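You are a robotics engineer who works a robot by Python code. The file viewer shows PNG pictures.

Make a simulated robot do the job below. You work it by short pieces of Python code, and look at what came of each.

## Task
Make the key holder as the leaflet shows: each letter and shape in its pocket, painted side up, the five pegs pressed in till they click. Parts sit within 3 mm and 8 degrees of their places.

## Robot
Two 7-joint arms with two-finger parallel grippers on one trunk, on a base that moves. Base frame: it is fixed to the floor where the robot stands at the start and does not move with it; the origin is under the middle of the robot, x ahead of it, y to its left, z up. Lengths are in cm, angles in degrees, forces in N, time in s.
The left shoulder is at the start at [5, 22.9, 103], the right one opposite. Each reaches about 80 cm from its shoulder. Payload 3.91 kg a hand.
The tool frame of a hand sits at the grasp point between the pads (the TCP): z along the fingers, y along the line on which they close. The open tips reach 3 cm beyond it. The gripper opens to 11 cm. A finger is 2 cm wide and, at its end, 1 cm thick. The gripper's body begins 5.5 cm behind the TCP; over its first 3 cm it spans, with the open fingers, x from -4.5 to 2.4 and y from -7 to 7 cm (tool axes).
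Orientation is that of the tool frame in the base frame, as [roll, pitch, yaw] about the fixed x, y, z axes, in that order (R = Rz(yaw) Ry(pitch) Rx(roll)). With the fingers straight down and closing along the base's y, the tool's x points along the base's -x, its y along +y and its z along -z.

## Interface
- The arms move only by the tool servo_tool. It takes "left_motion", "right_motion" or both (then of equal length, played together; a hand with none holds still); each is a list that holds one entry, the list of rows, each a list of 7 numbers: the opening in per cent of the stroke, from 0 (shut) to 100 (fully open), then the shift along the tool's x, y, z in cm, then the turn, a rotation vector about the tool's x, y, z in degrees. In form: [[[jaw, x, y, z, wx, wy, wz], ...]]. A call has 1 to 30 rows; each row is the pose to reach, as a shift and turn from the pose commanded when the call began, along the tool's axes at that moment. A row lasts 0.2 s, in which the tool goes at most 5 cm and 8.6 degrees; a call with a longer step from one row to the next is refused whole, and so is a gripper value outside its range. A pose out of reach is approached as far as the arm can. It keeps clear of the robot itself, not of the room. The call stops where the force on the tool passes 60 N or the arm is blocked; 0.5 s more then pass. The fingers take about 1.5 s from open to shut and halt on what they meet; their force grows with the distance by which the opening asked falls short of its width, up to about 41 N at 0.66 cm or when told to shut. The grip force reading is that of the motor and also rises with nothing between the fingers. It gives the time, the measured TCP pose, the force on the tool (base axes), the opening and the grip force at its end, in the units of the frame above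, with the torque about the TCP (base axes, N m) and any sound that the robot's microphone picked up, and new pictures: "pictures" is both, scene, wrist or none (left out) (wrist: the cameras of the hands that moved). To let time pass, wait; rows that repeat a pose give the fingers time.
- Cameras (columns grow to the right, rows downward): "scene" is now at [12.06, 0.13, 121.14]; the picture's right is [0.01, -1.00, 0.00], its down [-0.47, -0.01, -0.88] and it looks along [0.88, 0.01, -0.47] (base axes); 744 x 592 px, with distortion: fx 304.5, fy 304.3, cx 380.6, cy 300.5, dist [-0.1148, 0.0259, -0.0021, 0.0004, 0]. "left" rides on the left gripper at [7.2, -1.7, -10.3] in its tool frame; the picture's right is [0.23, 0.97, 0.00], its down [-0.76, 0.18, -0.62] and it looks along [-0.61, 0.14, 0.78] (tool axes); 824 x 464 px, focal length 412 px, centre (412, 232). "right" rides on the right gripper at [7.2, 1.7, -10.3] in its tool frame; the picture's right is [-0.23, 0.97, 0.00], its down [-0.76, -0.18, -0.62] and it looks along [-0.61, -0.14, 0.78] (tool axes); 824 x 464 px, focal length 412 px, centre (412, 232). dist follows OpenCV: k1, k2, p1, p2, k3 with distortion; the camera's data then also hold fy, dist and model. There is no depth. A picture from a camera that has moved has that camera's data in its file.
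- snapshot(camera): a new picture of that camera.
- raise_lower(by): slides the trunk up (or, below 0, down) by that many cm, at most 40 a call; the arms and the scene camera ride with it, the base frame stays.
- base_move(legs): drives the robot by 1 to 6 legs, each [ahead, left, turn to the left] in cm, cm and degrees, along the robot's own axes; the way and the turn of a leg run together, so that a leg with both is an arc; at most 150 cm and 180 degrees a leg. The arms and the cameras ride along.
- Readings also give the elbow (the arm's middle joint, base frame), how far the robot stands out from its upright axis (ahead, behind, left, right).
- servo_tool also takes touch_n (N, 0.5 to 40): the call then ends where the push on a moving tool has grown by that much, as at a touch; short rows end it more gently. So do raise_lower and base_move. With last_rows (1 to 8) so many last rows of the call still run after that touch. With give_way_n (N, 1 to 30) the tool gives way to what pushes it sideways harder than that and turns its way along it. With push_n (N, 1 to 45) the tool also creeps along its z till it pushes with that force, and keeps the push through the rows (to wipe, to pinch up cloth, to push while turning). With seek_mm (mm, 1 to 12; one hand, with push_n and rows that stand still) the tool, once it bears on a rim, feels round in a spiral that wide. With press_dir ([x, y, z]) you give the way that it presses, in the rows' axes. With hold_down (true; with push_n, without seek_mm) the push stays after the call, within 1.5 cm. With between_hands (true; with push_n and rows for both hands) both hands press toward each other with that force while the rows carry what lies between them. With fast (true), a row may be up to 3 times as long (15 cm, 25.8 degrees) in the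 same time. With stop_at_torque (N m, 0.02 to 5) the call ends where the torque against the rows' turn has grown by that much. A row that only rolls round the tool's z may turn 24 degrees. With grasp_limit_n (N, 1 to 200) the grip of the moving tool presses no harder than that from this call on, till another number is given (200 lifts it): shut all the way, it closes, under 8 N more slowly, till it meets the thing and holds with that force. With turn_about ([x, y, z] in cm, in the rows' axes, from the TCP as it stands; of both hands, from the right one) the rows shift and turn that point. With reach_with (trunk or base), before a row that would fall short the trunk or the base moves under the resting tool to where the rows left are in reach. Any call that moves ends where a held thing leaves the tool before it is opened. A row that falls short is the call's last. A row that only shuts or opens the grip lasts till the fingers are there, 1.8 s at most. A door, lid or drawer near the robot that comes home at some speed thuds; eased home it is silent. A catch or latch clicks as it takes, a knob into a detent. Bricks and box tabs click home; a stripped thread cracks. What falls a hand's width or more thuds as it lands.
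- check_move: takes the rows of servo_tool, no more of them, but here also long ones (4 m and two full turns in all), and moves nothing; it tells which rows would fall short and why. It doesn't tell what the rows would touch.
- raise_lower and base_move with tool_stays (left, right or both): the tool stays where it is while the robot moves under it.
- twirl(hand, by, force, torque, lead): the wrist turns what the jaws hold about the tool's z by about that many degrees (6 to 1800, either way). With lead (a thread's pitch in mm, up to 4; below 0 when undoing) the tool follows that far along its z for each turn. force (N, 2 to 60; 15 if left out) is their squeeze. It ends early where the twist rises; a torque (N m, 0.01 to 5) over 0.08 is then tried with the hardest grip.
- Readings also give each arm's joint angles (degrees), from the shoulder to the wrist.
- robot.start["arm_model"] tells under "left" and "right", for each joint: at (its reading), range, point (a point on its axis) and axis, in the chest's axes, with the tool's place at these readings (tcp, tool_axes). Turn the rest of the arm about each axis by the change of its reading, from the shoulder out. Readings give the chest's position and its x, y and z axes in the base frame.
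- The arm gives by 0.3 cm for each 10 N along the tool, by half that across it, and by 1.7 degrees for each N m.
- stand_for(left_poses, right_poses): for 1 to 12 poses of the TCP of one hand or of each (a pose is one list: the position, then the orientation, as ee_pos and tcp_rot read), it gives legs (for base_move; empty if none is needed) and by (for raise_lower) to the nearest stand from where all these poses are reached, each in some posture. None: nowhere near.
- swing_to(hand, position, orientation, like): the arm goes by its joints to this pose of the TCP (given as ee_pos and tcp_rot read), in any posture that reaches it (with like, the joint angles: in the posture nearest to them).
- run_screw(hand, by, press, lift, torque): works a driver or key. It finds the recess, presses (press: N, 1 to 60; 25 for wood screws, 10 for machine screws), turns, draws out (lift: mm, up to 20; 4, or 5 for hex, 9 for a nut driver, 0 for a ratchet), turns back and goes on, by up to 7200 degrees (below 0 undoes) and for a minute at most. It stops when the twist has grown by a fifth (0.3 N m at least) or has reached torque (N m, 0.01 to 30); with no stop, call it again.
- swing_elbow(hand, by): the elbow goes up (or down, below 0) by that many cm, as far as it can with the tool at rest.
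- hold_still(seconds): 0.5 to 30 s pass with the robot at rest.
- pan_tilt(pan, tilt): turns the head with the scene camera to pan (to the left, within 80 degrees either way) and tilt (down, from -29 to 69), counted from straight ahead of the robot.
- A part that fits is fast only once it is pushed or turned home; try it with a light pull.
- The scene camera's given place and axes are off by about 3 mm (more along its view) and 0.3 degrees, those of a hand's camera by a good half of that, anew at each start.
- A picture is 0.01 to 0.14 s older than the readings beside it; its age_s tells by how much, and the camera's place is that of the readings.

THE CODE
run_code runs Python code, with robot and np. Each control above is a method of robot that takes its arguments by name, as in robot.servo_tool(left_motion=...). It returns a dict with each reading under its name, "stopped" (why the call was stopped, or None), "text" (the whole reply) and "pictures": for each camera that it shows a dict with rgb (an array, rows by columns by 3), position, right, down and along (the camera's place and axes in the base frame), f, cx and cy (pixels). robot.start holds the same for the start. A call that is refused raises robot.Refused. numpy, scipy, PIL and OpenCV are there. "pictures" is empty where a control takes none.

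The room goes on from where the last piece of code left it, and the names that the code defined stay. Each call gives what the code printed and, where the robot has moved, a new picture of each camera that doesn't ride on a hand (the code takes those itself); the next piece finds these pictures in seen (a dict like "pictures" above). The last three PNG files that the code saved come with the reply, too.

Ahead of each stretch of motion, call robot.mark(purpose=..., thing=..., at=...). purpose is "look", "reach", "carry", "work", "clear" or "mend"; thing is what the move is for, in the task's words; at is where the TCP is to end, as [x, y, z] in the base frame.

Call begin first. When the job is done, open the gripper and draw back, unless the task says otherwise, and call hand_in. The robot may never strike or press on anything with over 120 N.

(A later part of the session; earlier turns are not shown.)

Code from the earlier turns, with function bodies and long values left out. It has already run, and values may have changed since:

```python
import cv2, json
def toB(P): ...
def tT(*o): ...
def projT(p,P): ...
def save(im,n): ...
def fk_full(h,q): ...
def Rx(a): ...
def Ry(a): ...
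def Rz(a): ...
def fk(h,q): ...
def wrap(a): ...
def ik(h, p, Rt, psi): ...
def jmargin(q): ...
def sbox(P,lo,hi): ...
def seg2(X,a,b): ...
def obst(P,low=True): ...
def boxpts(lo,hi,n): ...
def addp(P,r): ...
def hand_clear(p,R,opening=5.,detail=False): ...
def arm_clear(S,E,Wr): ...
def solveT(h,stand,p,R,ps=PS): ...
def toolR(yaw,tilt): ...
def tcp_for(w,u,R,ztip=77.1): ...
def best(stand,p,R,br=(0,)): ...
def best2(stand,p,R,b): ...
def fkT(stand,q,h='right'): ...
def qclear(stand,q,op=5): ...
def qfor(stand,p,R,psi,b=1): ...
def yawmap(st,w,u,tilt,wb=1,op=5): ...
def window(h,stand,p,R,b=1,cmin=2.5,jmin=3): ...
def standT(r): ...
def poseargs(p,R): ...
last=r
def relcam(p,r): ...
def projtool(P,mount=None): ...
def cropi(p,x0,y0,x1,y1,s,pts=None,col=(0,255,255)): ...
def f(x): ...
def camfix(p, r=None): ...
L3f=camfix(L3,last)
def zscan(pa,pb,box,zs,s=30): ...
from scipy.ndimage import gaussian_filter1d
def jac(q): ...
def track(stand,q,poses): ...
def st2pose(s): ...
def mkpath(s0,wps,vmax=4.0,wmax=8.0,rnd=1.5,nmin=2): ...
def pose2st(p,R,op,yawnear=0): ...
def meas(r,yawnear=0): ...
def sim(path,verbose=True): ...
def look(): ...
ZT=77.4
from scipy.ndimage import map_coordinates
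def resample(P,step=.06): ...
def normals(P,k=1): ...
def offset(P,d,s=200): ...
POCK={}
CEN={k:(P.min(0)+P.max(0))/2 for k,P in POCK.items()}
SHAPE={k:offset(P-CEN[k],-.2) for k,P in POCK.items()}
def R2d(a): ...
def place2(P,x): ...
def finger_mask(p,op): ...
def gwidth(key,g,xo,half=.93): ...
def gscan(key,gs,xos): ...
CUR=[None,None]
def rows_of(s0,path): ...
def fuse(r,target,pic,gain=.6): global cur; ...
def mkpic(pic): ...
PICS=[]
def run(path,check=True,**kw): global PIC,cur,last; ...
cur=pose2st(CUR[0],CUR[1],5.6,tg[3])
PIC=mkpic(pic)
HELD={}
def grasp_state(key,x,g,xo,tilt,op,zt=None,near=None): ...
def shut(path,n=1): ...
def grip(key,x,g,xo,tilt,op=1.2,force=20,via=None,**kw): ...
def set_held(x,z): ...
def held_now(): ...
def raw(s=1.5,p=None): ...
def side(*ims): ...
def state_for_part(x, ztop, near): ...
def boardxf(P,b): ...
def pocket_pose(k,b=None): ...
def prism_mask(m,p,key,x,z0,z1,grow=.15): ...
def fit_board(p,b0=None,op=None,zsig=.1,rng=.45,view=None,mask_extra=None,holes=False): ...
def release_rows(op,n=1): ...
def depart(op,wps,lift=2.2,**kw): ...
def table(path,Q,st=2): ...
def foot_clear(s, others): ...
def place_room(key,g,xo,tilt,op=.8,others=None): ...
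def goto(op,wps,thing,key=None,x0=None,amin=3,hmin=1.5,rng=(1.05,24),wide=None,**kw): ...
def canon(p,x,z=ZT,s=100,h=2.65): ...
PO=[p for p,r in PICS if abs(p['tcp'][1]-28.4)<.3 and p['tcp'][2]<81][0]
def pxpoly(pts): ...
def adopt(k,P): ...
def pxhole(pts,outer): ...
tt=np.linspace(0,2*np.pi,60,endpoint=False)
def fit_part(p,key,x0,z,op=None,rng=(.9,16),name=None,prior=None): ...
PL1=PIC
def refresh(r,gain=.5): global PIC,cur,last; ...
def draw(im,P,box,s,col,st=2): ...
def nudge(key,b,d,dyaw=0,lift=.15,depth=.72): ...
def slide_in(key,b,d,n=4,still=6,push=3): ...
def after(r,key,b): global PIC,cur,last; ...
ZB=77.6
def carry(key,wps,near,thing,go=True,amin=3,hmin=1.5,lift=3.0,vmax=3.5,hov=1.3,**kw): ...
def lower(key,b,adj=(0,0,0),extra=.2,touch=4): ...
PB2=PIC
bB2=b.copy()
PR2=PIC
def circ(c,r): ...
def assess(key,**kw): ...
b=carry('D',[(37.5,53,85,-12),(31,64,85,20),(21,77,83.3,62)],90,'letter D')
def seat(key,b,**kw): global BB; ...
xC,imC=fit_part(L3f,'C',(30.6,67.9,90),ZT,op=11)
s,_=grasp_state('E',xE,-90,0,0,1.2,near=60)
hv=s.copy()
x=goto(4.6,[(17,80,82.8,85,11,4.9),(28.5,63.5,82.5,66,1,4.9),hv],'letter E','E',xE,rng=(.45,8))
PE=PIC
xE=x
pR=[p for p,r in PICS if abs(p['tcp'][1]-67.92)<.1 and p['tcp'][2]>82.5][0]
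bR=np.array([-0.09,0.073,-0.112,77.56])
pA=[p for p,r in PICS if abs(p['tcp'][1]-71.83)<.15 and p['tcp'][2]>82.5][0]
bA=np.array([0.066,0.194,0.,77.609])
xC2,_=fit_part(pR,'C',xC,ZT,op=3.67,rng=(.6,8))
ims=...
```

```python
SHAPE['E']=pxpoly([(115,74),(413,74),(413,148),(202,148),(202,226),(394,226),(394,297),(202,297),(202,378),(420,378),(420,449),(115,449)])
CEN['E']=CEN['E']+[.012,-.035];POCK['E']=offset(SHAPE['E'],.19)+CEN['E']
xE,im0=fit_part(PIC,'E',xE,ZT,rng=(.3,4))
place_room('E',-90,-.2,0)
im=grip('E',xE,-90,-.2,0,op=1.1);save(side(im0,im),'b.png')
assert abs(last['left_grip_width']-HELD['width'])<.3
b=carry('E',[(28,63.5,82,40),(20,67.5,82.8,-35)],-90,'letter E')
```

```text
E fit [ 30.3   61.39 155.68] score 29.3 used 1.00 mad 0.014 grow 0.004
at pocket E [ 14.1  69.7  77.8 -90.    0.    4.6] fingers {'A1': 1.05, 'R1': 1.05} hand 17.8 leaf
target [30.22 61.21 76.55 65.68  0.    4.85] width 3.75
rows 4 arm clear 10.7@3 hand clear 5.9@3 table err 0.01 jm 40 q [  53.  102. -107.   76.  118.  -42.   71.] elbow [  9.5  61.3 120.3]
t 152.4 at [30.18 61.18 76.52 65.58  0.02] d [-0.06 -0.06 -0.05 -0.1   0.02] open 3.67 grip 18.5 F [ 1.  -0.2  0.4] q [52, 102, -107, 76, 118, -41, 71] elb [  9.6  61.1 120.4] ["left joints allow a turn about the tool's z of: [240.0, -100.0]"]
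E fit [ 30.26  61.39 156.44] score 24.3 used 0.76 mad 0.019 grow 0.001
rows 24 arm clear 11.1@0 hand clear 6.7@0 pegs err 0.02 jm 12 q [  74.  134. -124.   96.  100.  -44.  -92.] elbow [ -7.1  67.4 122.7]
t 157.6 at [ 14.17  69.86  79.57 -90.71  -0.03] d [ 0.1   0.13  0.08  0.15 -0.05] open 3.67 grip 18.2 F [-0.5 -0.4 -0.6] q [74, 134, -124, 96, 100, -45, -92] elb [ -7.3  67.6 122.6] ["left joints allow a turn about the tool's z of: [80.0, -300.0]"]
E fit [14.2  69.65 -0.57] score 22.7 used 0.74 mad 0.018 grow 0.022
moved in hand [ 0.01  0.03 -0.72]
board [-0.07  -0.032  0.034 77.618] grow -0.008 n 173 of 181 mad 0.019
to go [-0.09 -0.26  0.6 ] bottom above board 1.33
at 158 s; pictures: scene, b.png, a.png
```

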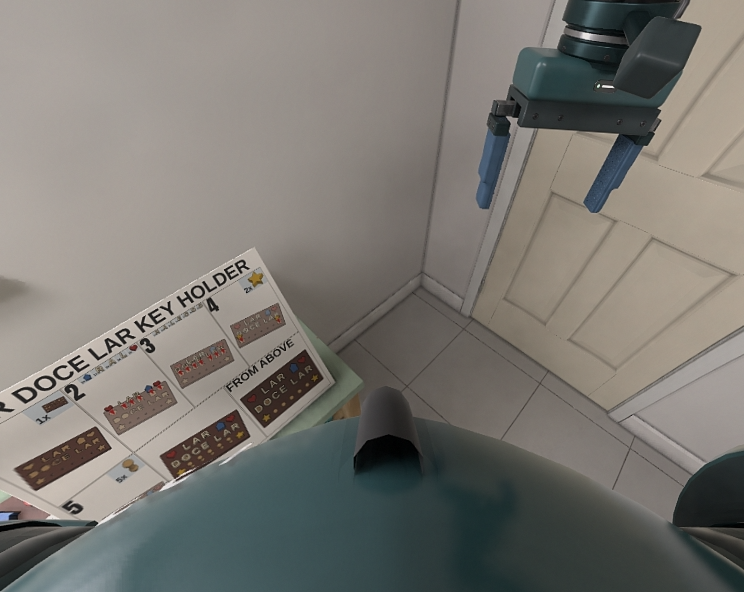

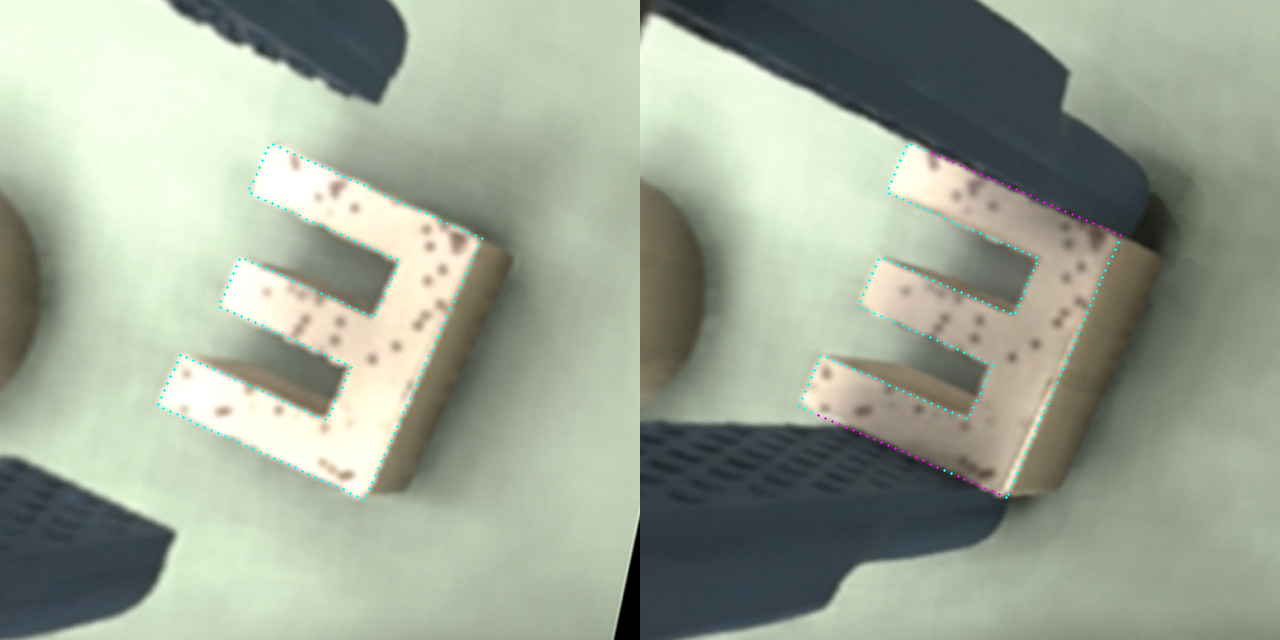

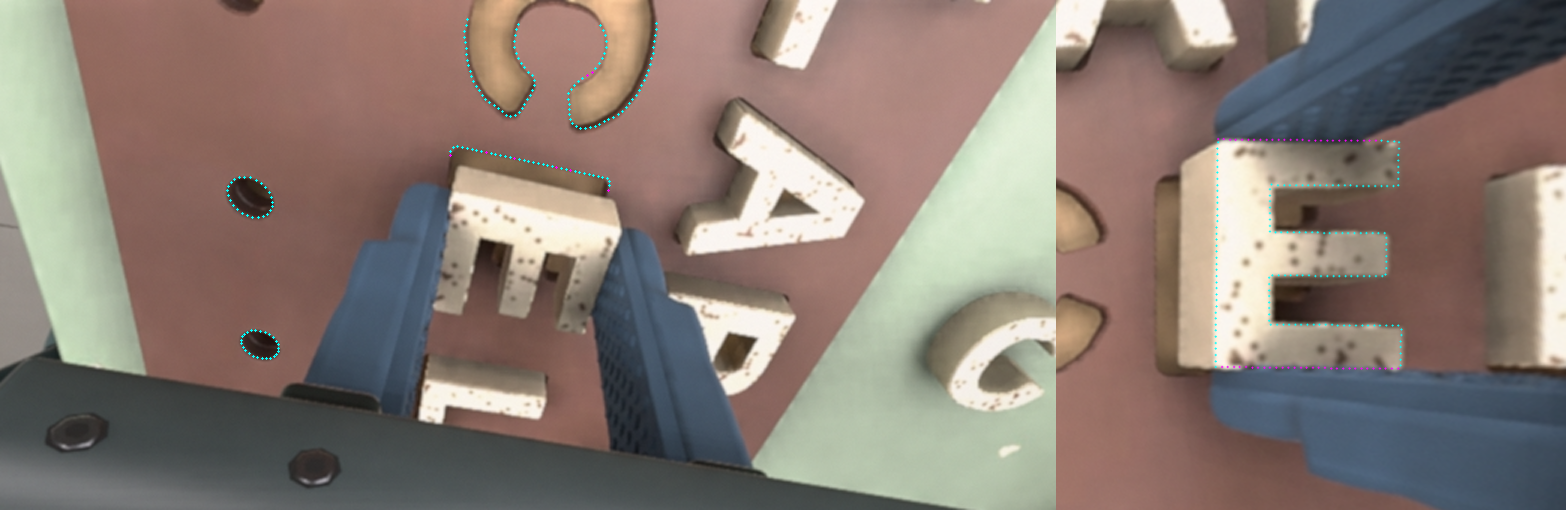

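```python
def seat(key,b,k=.82,**kw):
    global BB
    d=pocket_pose(key,b)[:2]-held_now()[0][:2];adj=np.r_[-np.clip((1-k)*d,-.06,.06),0]
    r=lower(key,b,adj=adj,**kw);BB=assess(key,b0=b,zsig=.15)
    if not r['stopped']:
        fz=max(0,r['left_ft_force'][2]);CUR[0]=CUR[0]-[0,0,min(.25,.1+.03*fz)]
seat('E',b)
```

```text
STOPPED: stopped in row 7 (left hand): the force on the tool changed by as much as was asked; the commanded pose now lies on the row's line, as far along as the tool got
t 159.4 at [ 14.14  69.51  78.4  -90.13  -0.12] d [ 0.05 -0.13  0.83 -0.02 -0.09] open 3.67 grip 18.5 F [-0.4  0.7 -0.7] q [75, 133, -126, 95, 99, -43, -90] elb [ -6.5  67.4 121.8] ["left joints allow a turn about the tool's z of: [80.0, -300.0]", "stopped in row 7 (left hand): the force on the tool changed by as much as was asked; the commanded pose now lies on the row's line, as far along as the tool got"]
bottom below the board top: -0.16 xy off [ 0.05 -0.13 -0.02]
E fit [14.17 69.31 -0.05] score 24.1 used 0.73 mad 0.012 grow 0.021
moved in hand [ 0.   -0.01 -0.07]
board [-0.016  0.018 -0.018 77.665] grow -0.007 n 141 of 143 mad 0.017
to go [-0.01  0.14  0.04] bottom above board 0.11
at 159 s; pictures: scene, a.png
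```

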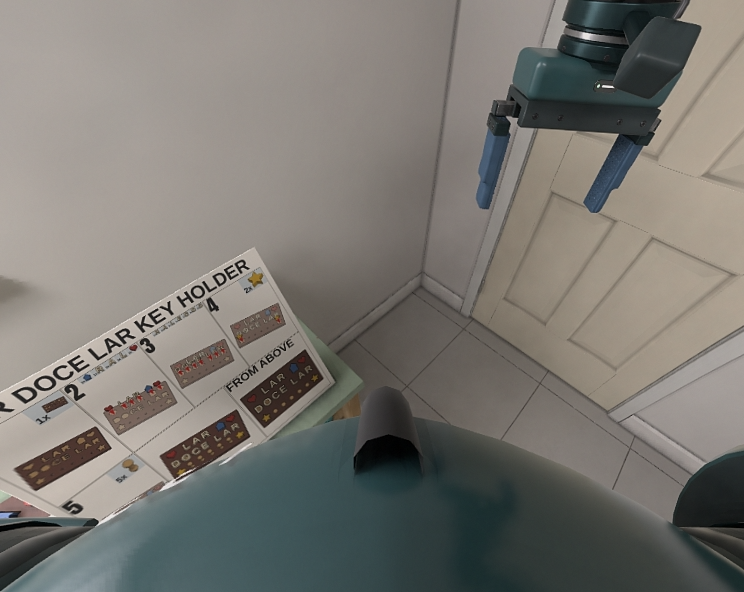

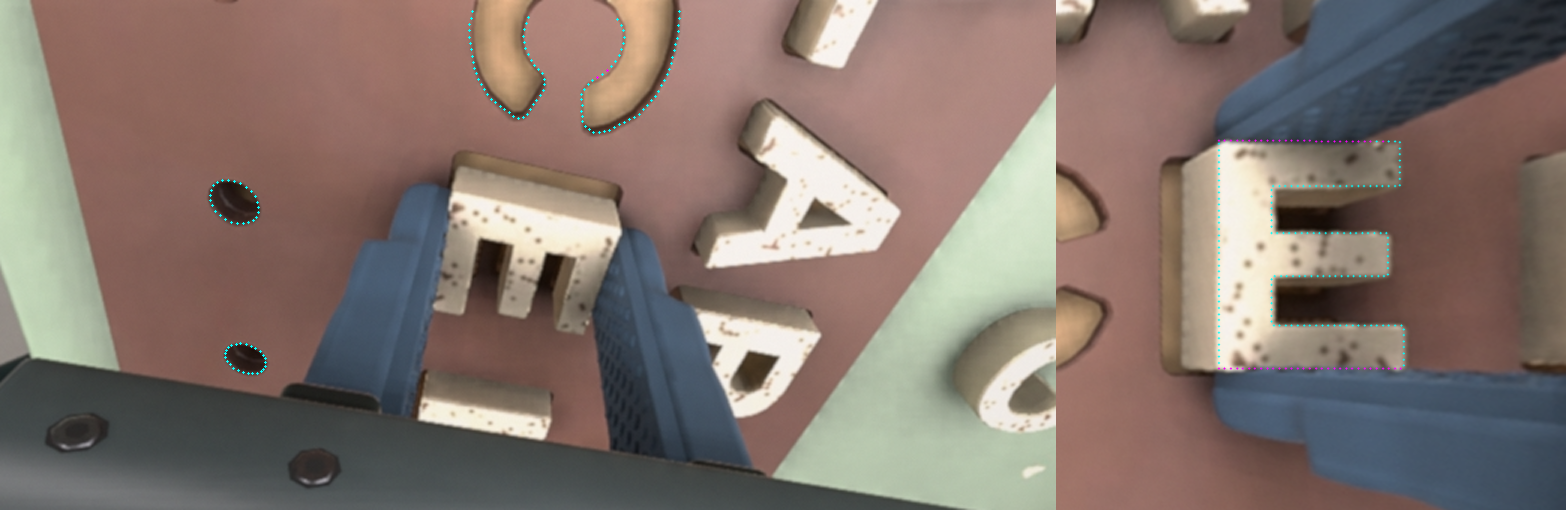

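```python
robot.mark(purpose='work',thing='letter E',at=[float(x) for x in toB(CUR[0]+[0,.15,-.5])])
bb=slide_in('E',BB,(0,.14),n=4,still=6)
```

```text
[] None [ 14.01  69.66  77.82 -90.12  -0.11   0.  ] [-0.3 -0.   1.5] 3.67
E fit [14.04 69.45 -0.19] score 23.2 used 0.74 mad 0.013 grow 0.023
moved in hand [ 0.   -0.   -0.14]
board [-0.072  0.005 -0.045 77.602] grow -0.014 n 139 of 140 mad 0.012
to go [ 0.06 -0.02  0.14] bottom above board -0.40
at 162 s; pictures: scene, a.png
```

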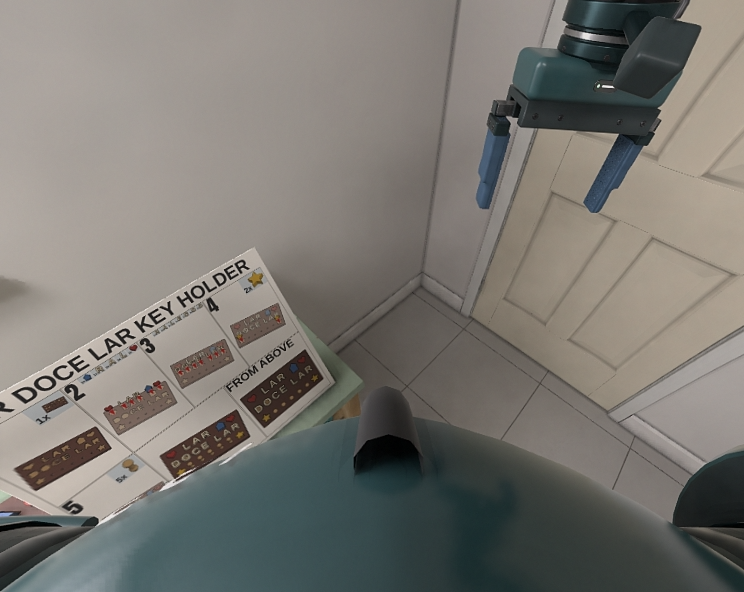

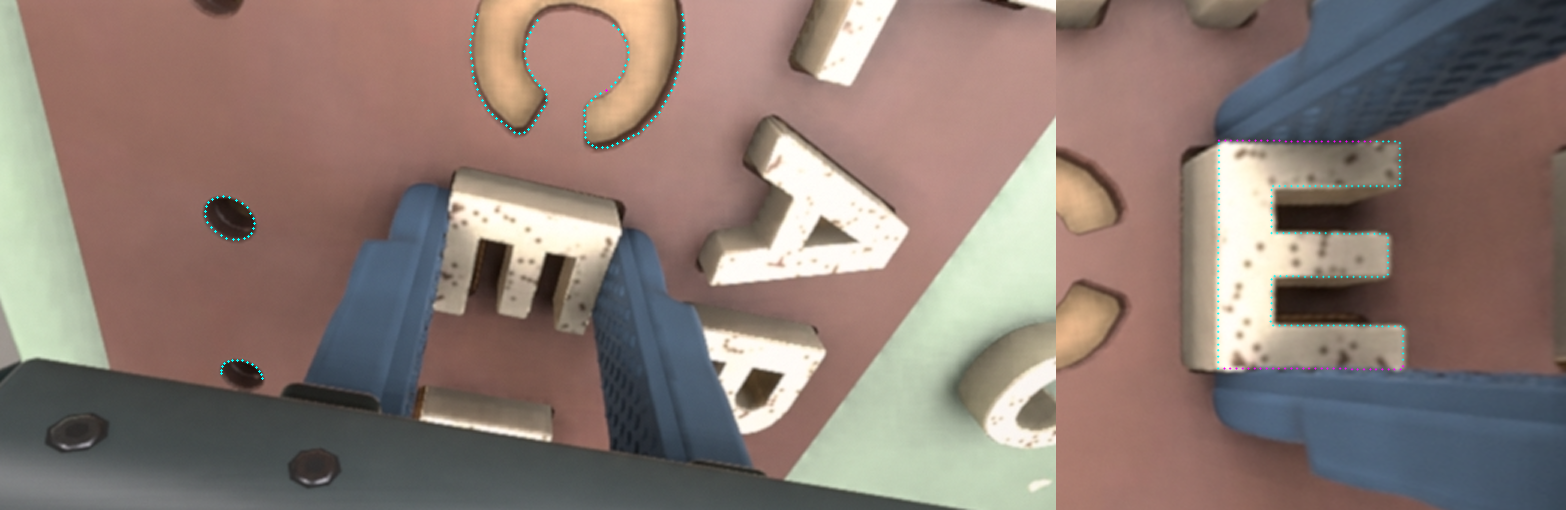

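```python
CUR[0]=CUR[0]+[0,0,-.08]
w_=gwidth('C',-90,.3);print(np.round([w_[0],w_[1],w_[2].min(),w_[2].max(),w_[3].min(),w_[3].max()],2))
s,_=grasp_state('C',xC2,-90,.25,0,1.2,near=0);hv=s.copy();hv[2]=80.4
x=goto(4.5,[(16,69.4,82.3,-78,0,5),(29,68.1,82.3,-8,0,5),hv],'letter C','C',xC2,rng=(.45,8))
```

```text
[ 3.85  0.   -0.11  0.36  0.03  0.44]
rows 15 arm clear 11.8@14 hand clear 7.0@14 sill err 0.02 jm 13 q [  69.  106. -116.   66.  119.  -52.   -7.] elbow [  7.   62.9 119.9]
t 165.3 at [30.93 67.83 80.3   1.21  0.13] d [ 0.02 -0.08 -0.17  0.11  0.13] open 5.01 grip 0.1 F [-0.2 -0.5 -0.2] q [68, 106, -115, 66, 120, -52, -6] elb [  7.1  63.  120. ] ["left joints allow a turn about the tool's z of: [170.0, -190.0]"]
C fit [30.81 67.93 91.69] score 35.5 used 0.97 mad 0.015 grow 0.024
at 165 s; pictures: scene, a.png
```

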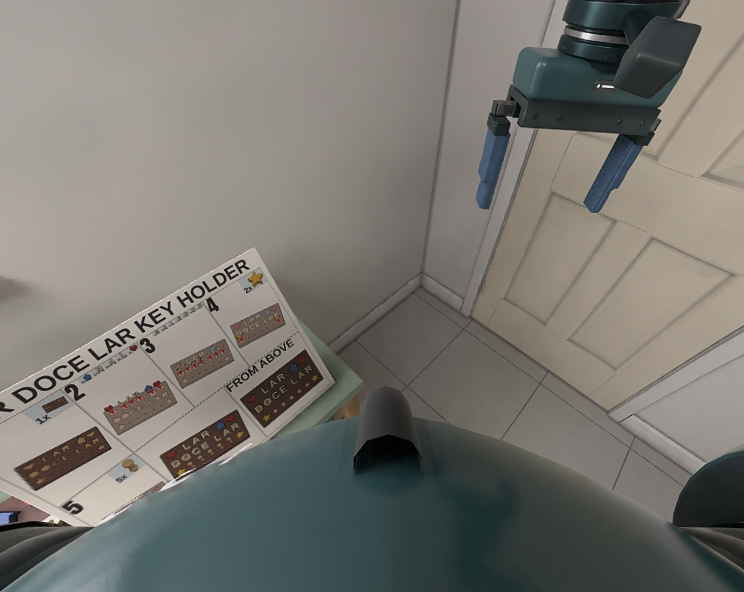

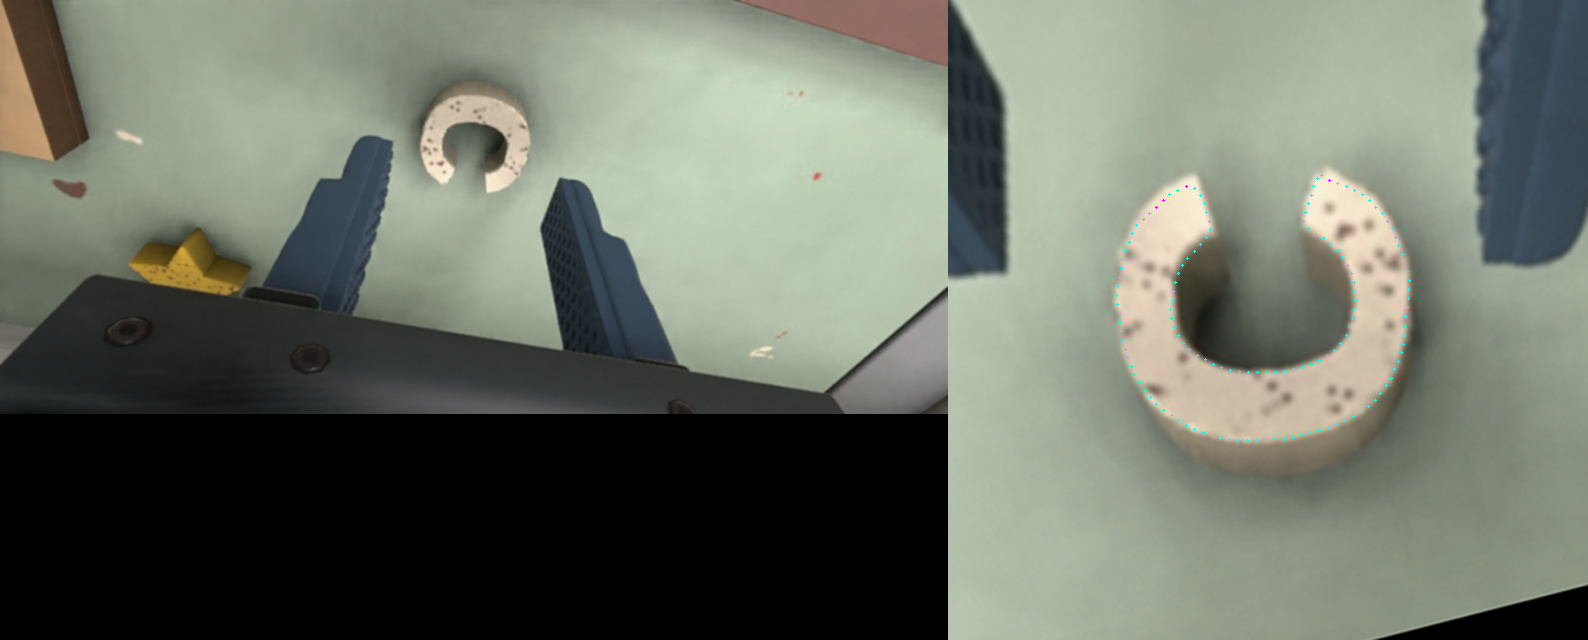

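```python
BOARD=np.array([-.07,.02,0,ZB])
place_room('C',-90,.2,0)
im=grip('C',x,-90,.2,0,op=1.1);save(im,'b.png')
assert abs(last['left_grip_width']-HELD['width'])<.3
b=carry('C',[(28,69,82,-15),(20,72.5,82.8,-62)],-90,'letter C')
```

```text
at pocket C [ 14.1  73.8  77.8 -90.    0.    4.6] fingers {'A1': 1.02, 'L1': 0.99} hand 21.8 pegs
target [31.01 67.93 76.55  1.69  0.    4.95] width 3.85
rows 4 arm clear 11.2@3 hand clear 5.9@3 table err 0.00 jm 20 q [  70.  100. -127.   60.  130.  -46.  -11.] elbow [  9.4  61.4 118.3]
t 167.3 at [31.07 67.95 76.61  1.44 -0.22] d [ 0.11  0.02  0.11 -0.25 -0.22] open 3.79 grip 18.9 F [ 0.2  0.1 -0.3] q [70, 100, -126, 60, 130, -46, -11] elb [  9.4  61.6 118.6] ["left joints allow a turn about the tool's z of: [160.0, -190.0]"]
C fit [30.76 67.96 91.75] score 26.0 used 0.80 mad 0.014 grow 0.024
rows 16 arm clear 11.3@0 hand clear 6.8@0 sill err 0.02 jm 11 q [  78.  135. -125.   87.  104.  -48. -101.] elbow [ -7.6  67.4 121.5]
t 170.8 at [ 14.02  73.74  79.61 -90.11   0.13] d [-0.09  0.03 -0.01  0.19  0.36] open 3.79 grip 18.0 F [-0.4  0.3  0.5] q [78, 136, -124, 88, 104, -48, -101] elb [ -7.9  67.5 121.4] ["left joints allow a turn about the tool's z of: [70.0, -300.0]"]
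C fit [14.04 74.06  0.16] score 17.7 used 0.77 mad 0.019 grow 0.028
moved in hand [-0.01 -0.   -0.03]
board [-0.022  0.025  0.005 77.671] grow -0.018 n 124 of 132 mad 0.020
to go [ 0.11 -0.01 -0.16] bottom above board 1.22
at 171 s; pictures: scene, b.png, a.png
```

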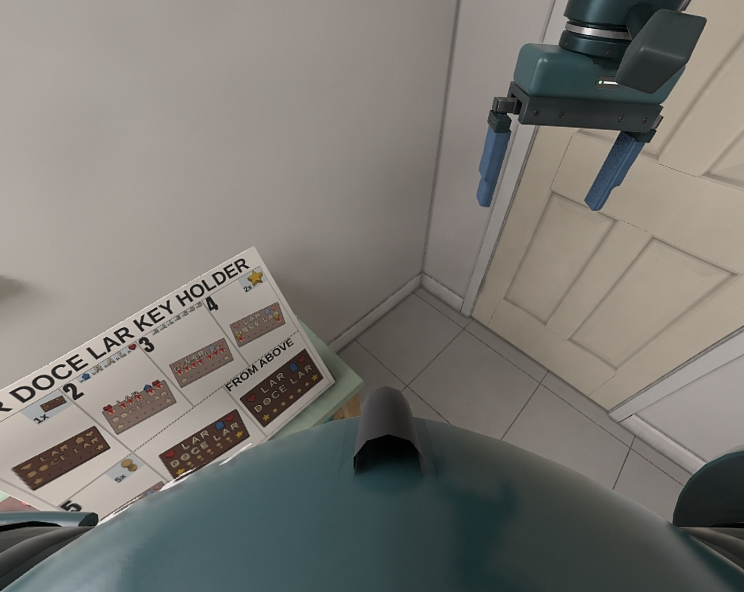

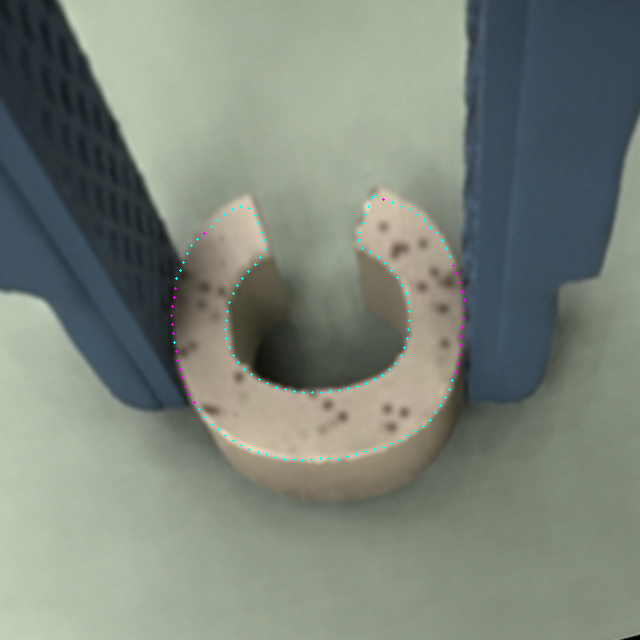

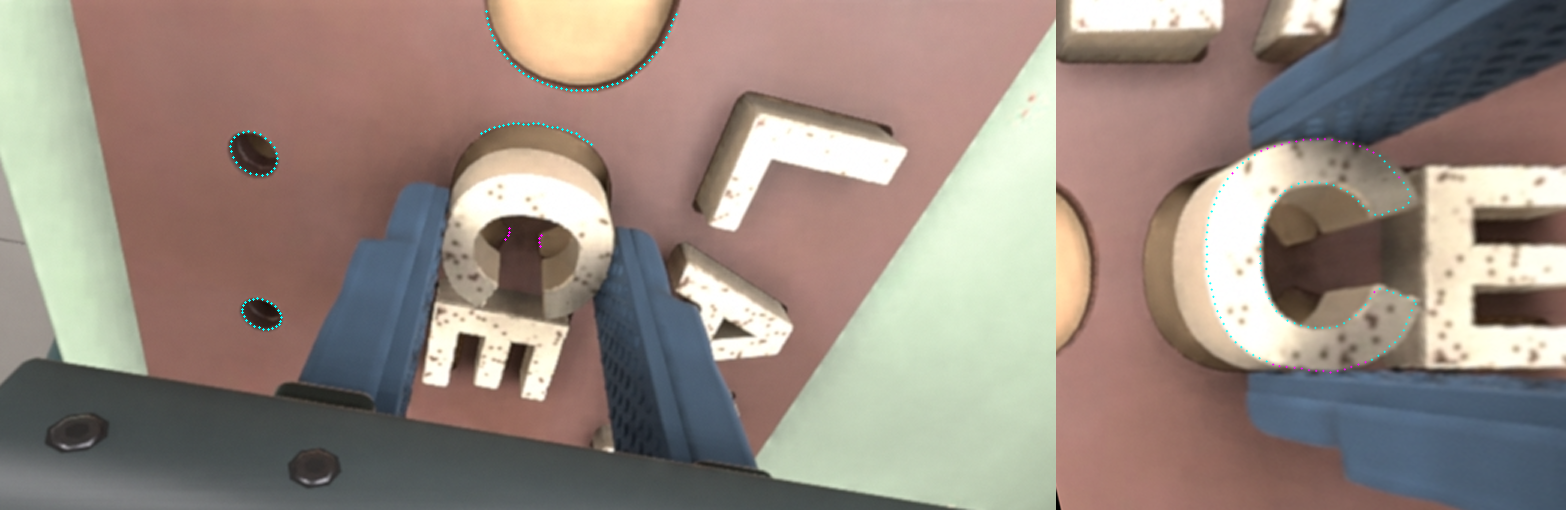

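```python
seat('C',b,k=.7)
```

```text
t 172.8 at [ 14.06  73.83  77.78 -90.27  -0.08] d [-0.05  0.14  0.1   0.01 -0.21] open 3.79 grip 18.5 F [-0.3 -1.5  1.1] q [80, 134, -128, 86, 104, -47, -102] elb [ -7.3  67.6 119.8] ["left joints allow a turn about the tool's z of: [70.0, -300.0]"]
bottom below the board top: 0.61 xy off [-0.03  0.09  0.01]
C fit [14.08 74.13  0.54] score 21.6 used 0.76 mad 0.018 grow 0.027
moved in hand [-0.   -0.    0.53]
board [-0.005  0.096  0.055 77.6  ] grow -0.018 n 106 of 106 mad 0.020
to go [ 0.07 -0.01 -0.48] bottom above board -0.54
at 173 s; pictures: scene, a.png
```

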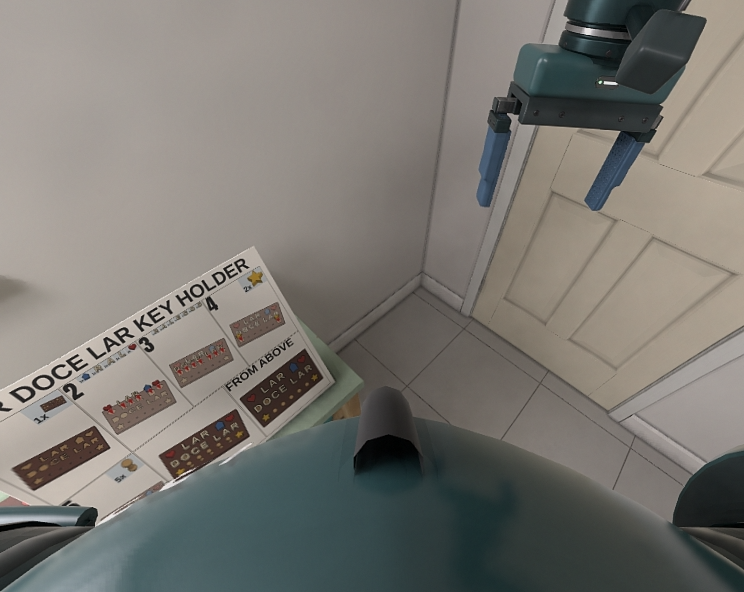

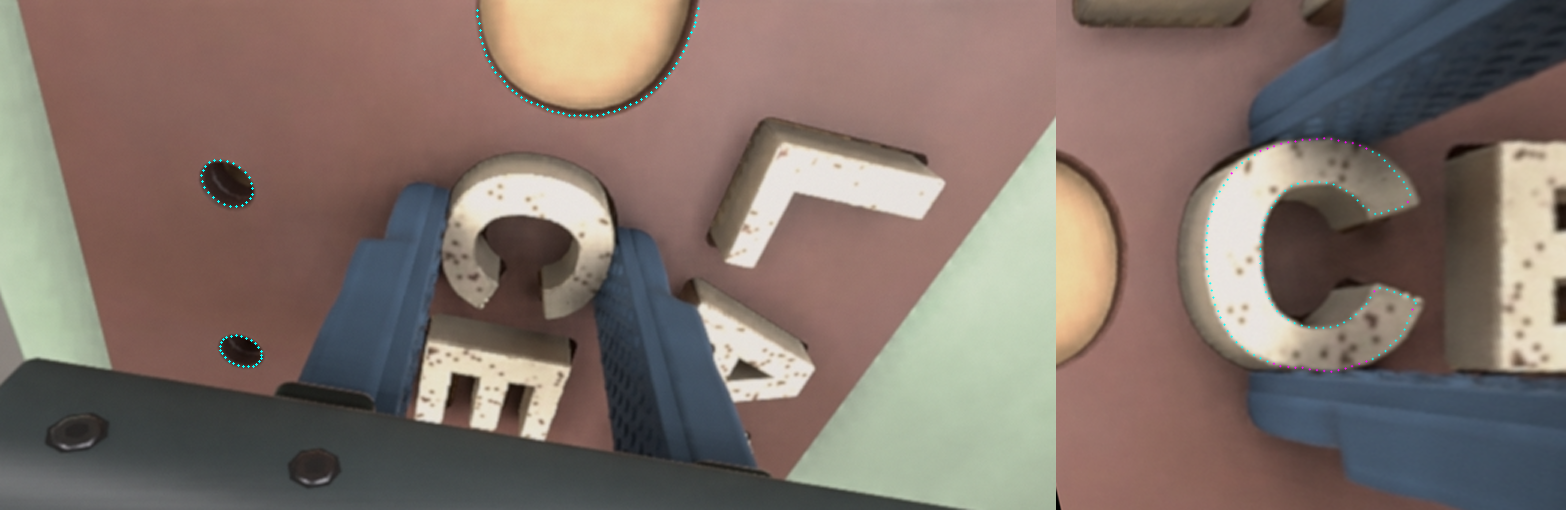

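```python
ce=lambda t,n:np.sign(t)*abs(t)**(2/n)
SHAPE['O']=resample(np.c_[1.925*ce(np.cos(tt),2.15),1.895*ce(np.sin(tt),2.15)],.05)
for p_,op_ in ((PR2,4.41),(PO,4.7),(PL1,2.34)): xO,imO=fit_part(p_,'O',(41.55,36.15,88),ZT,rng=(.6,12),op=op_)
s,_=grasp_state('O',(41.5,36.15,89),-90,0,8,1.2,near=0);hv=s.copy();hv[2]=80.4;hv[0]-=.6
x=goto(4.6,[(17,71,82.8,-80,1,5),(31.5,56,86,-40,4,5),(34.5,44,86.5,-18,7,5),(38.5,37,85,-3,8,5),hv],'letter O','O',(41.5,36.15,89),rng=(.45,12),vmax=3.8)
```

```text
O fit [41.5  36.13 83.55] score 34.5 used 0.99 mad 0.030 grow 0.012
O fit [41.65 36.1  92.87] score 32.9 used 1.00 mad 0.018 grow -0.010
O fit [41.5  36.1  92.11] score 32.6 used 1.00 mad 0.015 grow 0.005
rows 17 arm clear 3.9@16 hand clear 2.8@13 sill err 0.02 jm 12 q [ 61.  80. -85.  79.  84. -60.  45.] elbow [ 16.5  53.5 114.4]
t 176.6 at [40.77 36.05 80.54 -1.14  7.84] d [-0.21 -0.16  0.23 -0.14 -0.16] open 5.01 grip 0.0 F [ 0.3 -0.4 -0.8] q [62, 80, -86, 79, 84, -60, 45] elb [ 16.4  53.6 114.5] ["left joints allow a turn about the tool's z of: [210.0, -120.0]"]
O fit [41.55 36.13 87.2 ] score 34.5 used 0.99 mad 0.016 grow 0.004
at 177 s; pictures: scene, a.png
```

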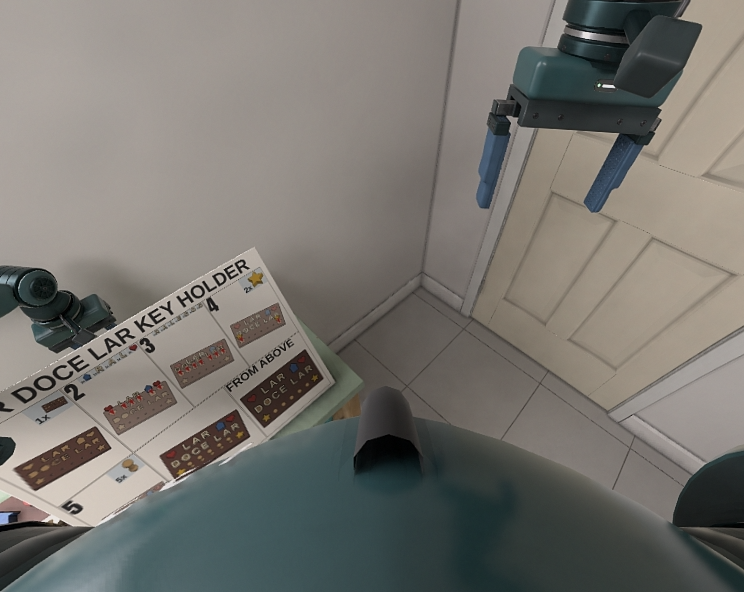

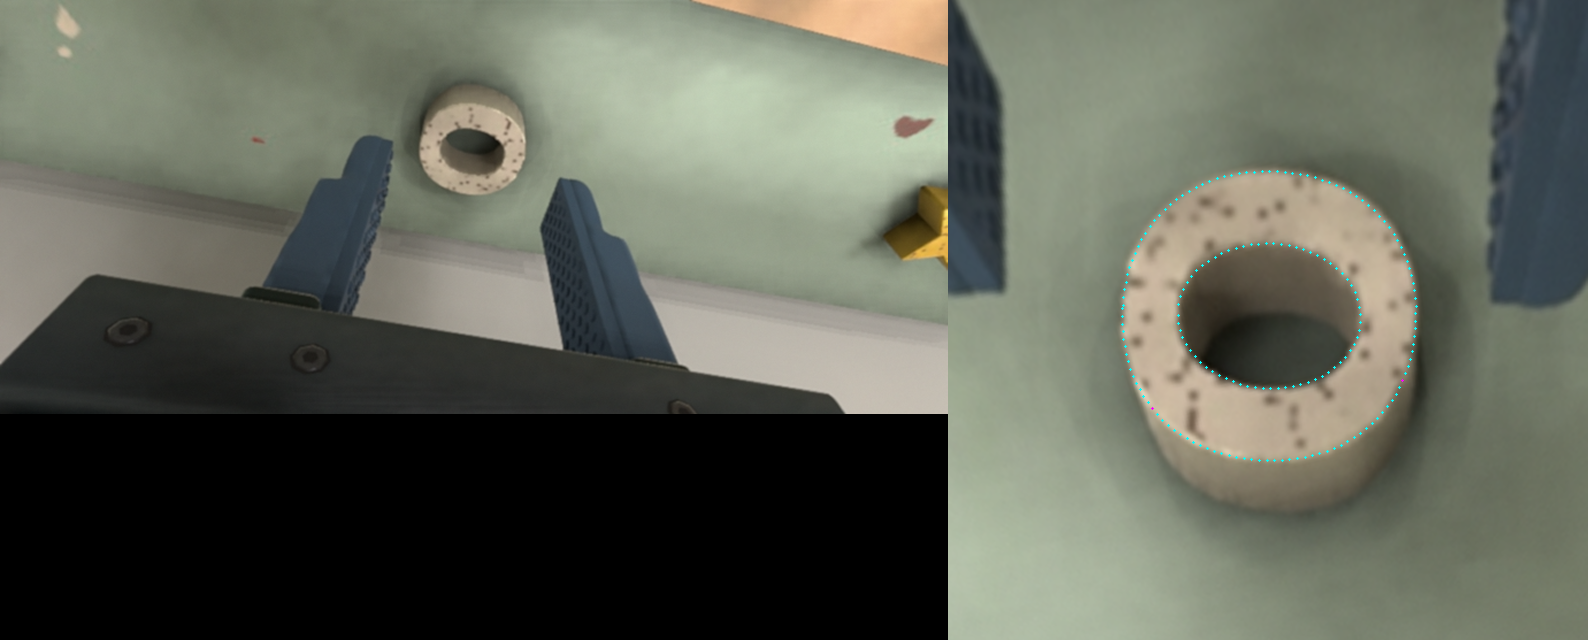

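```python
def oval(p,c,z=ZT,dbg=False):
    c=np.array(c[:2],float);th=np.radians(np.arange(0,360,2.));g=cv2.GaussianBlur(p['rgb'].astype(np.float32).mean(2),(0,0),.6)
    def edge(r0,r1,sg):
        rs=np.arange(r0,r1,.005);X=c+rs[None,:,None]*np.stack([np.cos(th),np.sin(th)],1)[:,None]
        q=projT(p,np.c_[X.reshape(-1,2),np.full(X.size//2,z)]);I=map_coordinates(g,[q[:,1],q[:,0]],order=3).reshape(X.shape[:2])
        G=sg*gaussian_filter1d(I,4,axis=1,order=1);return rs[G.argmax(1)],G.max(1)
    r,gm=edge(.7,1.38,1)
    A=np.stack([np.ones_like(th)]+[f(k*th) for k in (1,2,3,4) for f in (np.cos,np.sin)],1);w=np.ones(len(th))
    for _ in range(8): co=np.linalg.lstsq(A*w[:,None],r*w,rcond=None)[0];w=1/np.sqrt(1+((r-A@co)/.015)**2)
    return round(float(np.degrees(np.arctan2(co[4],co[3]))/2%180),1),co.round(3).tolist(),round(float(np.median(abs(r-A@co))),3)
for p_,c_ in ((PR2,(41.5,36.13)),(PO,(41.65,36.1)),(PL1,(41.5,36.1)),(PIC,x),(L3f,(41.6,36.1))): print(oval(p_,c_))
```

```text
(86.8, [1.092, -0.008, -0.012, -0.131, 0.015, -0.003, 0.009, -0.007, 0.004], 0.007)
(87.7, [1.093, -0.009, 0.001, -0.132, 0.01, -0.006, -0.002, -0.013, 0.004], 0.008)
(89.3, [1.083, 0.004, 0.004, -0.129, 0.003, -0.008, 0.003, -0.01, 0.008], 0.008)
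(85.6, [1.082, 0.001, 0.004, -0.125, 0.019, -0.002, -0.003, -0.006, 0.001], 0.008)
(81.6, [1.075, -0.093, -0.03, -0.111, 0.034, 0.009, 0.007, -0.014, -0.001], 0.01)
at 177 s; pictures: none, as the robot has not moved
```

```python
x=np.array([x[0],x[1],87.])
im=grip('O',x,-90,0,8,op=1.1);save(im,'b.png')
assert abs(last['left_grip_width']-HELD['width'])<.3
x_,z_=held_now();o_=oval(PIC,x_);print(o_);x_[2]=(87+o_[0])/2;set_held(x_,z_);Mo=HELD['M'].copy()
b=carry('O',[(38.5,38,85,-8),(34.5,46,86.5,-22),(31,58,86,-42),(19,75,83,-78)],-90,'letter O',amin=2,vmax=3.8)
x_,z_=held_now();print(oval(PIC,x_,z_),cur[3])
```

```text
target [41.55 36.13 76.69 -3.    8.    4.95] width 3.85
rows 5 arm clear 2.6@4 hand clear 2.5@2 sill err 0.02 jm 56 q [ 58.  76. -87.  72.  85. -54.  41.] elbow [ 17.3  51.8 113.2]
t 178.9 at [41.53 36.15 76.75 -2.87  8.17] d [-0.05  0.04  0.09  0.13  0.17] open 3.8 grip 17.9 F [ 0.1 -0.6  0.9] q [58, 76, -86, 72, 85, -54, 41] elb [ 17.1  51.9 113. ] ["left joints allow a turn about the tool's z of: [210.0, -130.0]"]
O fit [41.62 36.14 81.72] score 25.3 used 0.84 mad 0.029 grow 0.008
(86.6, [1.091, -0.026, 0.04, -0.115, 0.014, 0.006, -0.013, -0.009, 0.005], 0.007)
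rows 19 arm clear 3.4@0 hand clear 2.4@2 sill err 0.02 jm 13 q [  90.  134. -126.   64.  116.  -62. -124.] elbow [ -7.3  67.6 116.9]
t 183.0 at [ 14.25  79.06  79.77 -89.73   7.61] d [ 0.28  0.06  0.04 -0.06 -0.56] open 3.8 grip 18.8 F [ 0.1  0.1 -0.4] q [90, 134, -126, 65, 114, -62, -122] elb [ -7.7  67.7 116.5] ["left joints allow a turn about the tool's z of: [50.0, -310.0]"]
O fit [14.27 79.   -2.11] score 20.1 used 0.80 mad 0.034 grow 0.001
moved in hand [ 0.02  0.05 -2.04]
board [-0.129  0.124  0.062 77.58 ] grow -0.019 n 85 of 89 mad 0.020
to go [-0.26  0.02  2.17] bottom above board 1.34
(176.8, [1.105, 0.025, -0.027, 0.123, -0.014, 0.006, -0.005, -0.014, -0.005], 0.012) -89.73212775432847
at 183 s; pictures: scene, b.png, a.png
```

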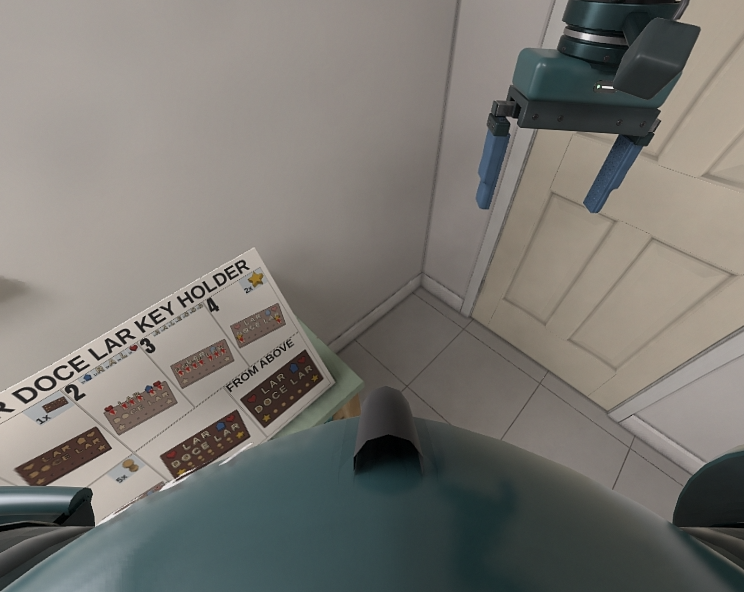

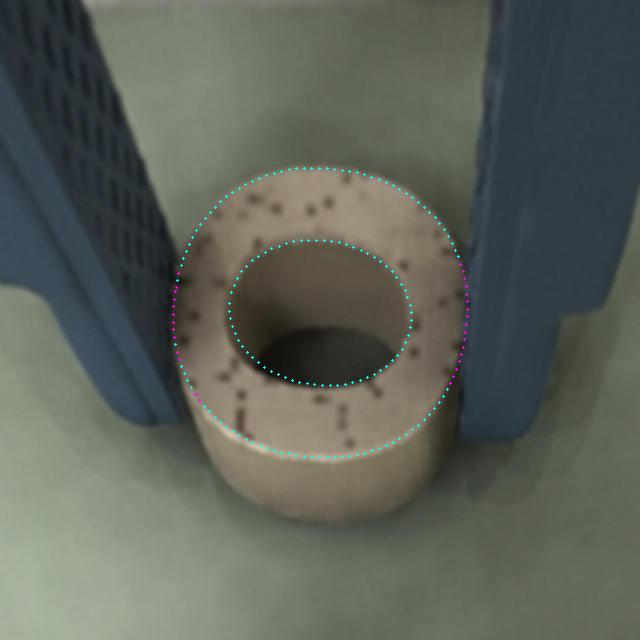

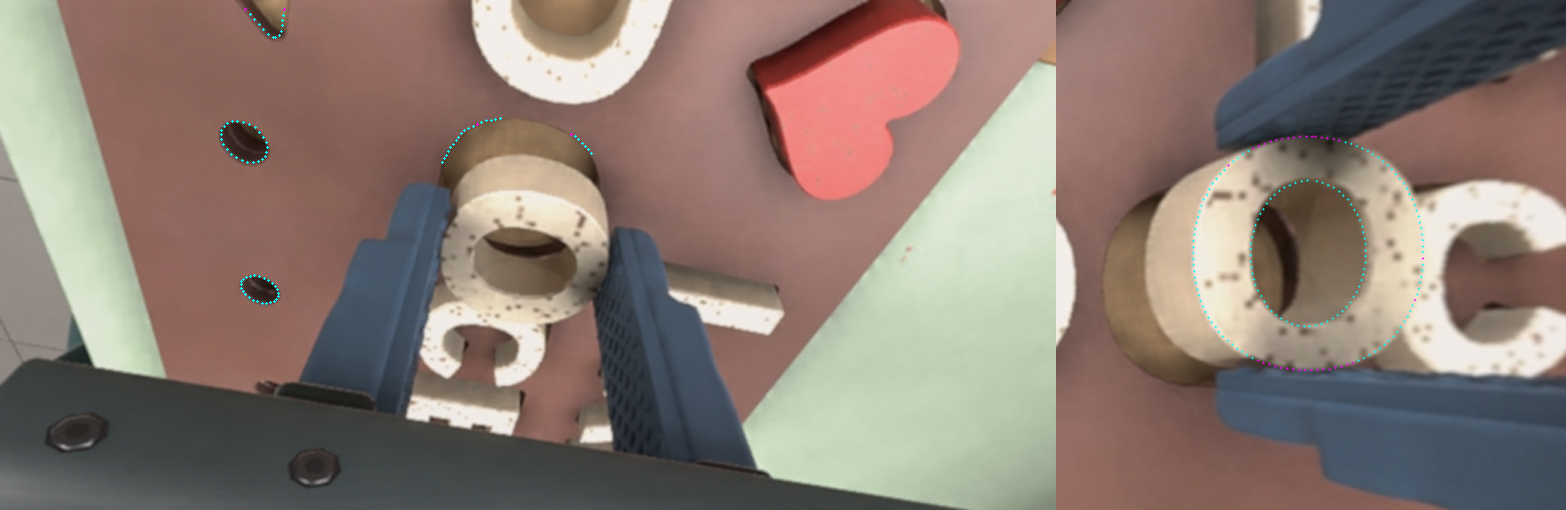

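```python
import inspect
x_,z_=held_now(); print(x_,z_, pocket_pose('O',b))
set_held([x_[0],x_[1],-1.3],z_)
robot.mark(purpose='carry',thing='letter O',at=[float(v) for v in toB(CUR[0]-[0,0,1.8])])
seat('O',b)
```

```text
[14.267 79.002 -2.106] 80.42141699556676 [14.01  79.02   0.062]
STOPPED: stopped in row 8 (left hand): the force on the tool changed by as much as was asked; the commanded pose now lies on the row's line, as far along as the tool got
t 185.4 at [ 14.06  78.98  77.94 -88.45   7.91] d [ 0.03 -0.09  0.18 -0.08  0.29] open 3.8 grip 18.0 F [ 0.9 -0.5 -0.2] q [94, 134, -129, 63, 113, -61, -123] elb [ -7.4  67.7 115.2] ["left joints allow a turn about the tool's z of: [50.0, -310.0]", "stopped in row 8 (left hand): the force on the tool changed by as much as was asked; the commanded pose now lies on the row's line, as far along as the tool got"]
bottom below the board top: 0.49 xy off [ 0.02 -0.09 -0.08]
O fit [14.08 78.91  1.9 ] score 24.1 used 0.83 mad 0.026 grow 0.024
moved in hand [ 0.01 -0.02  1.91]
board [-0.118  0.007 -0.03  77.58 ] grow -0.030 n 70 of 70 mad 0.019
to go [-0.05 -0.   -1.93] bottom above board -0.49
at 185 s; pictures: scene, a.png
```

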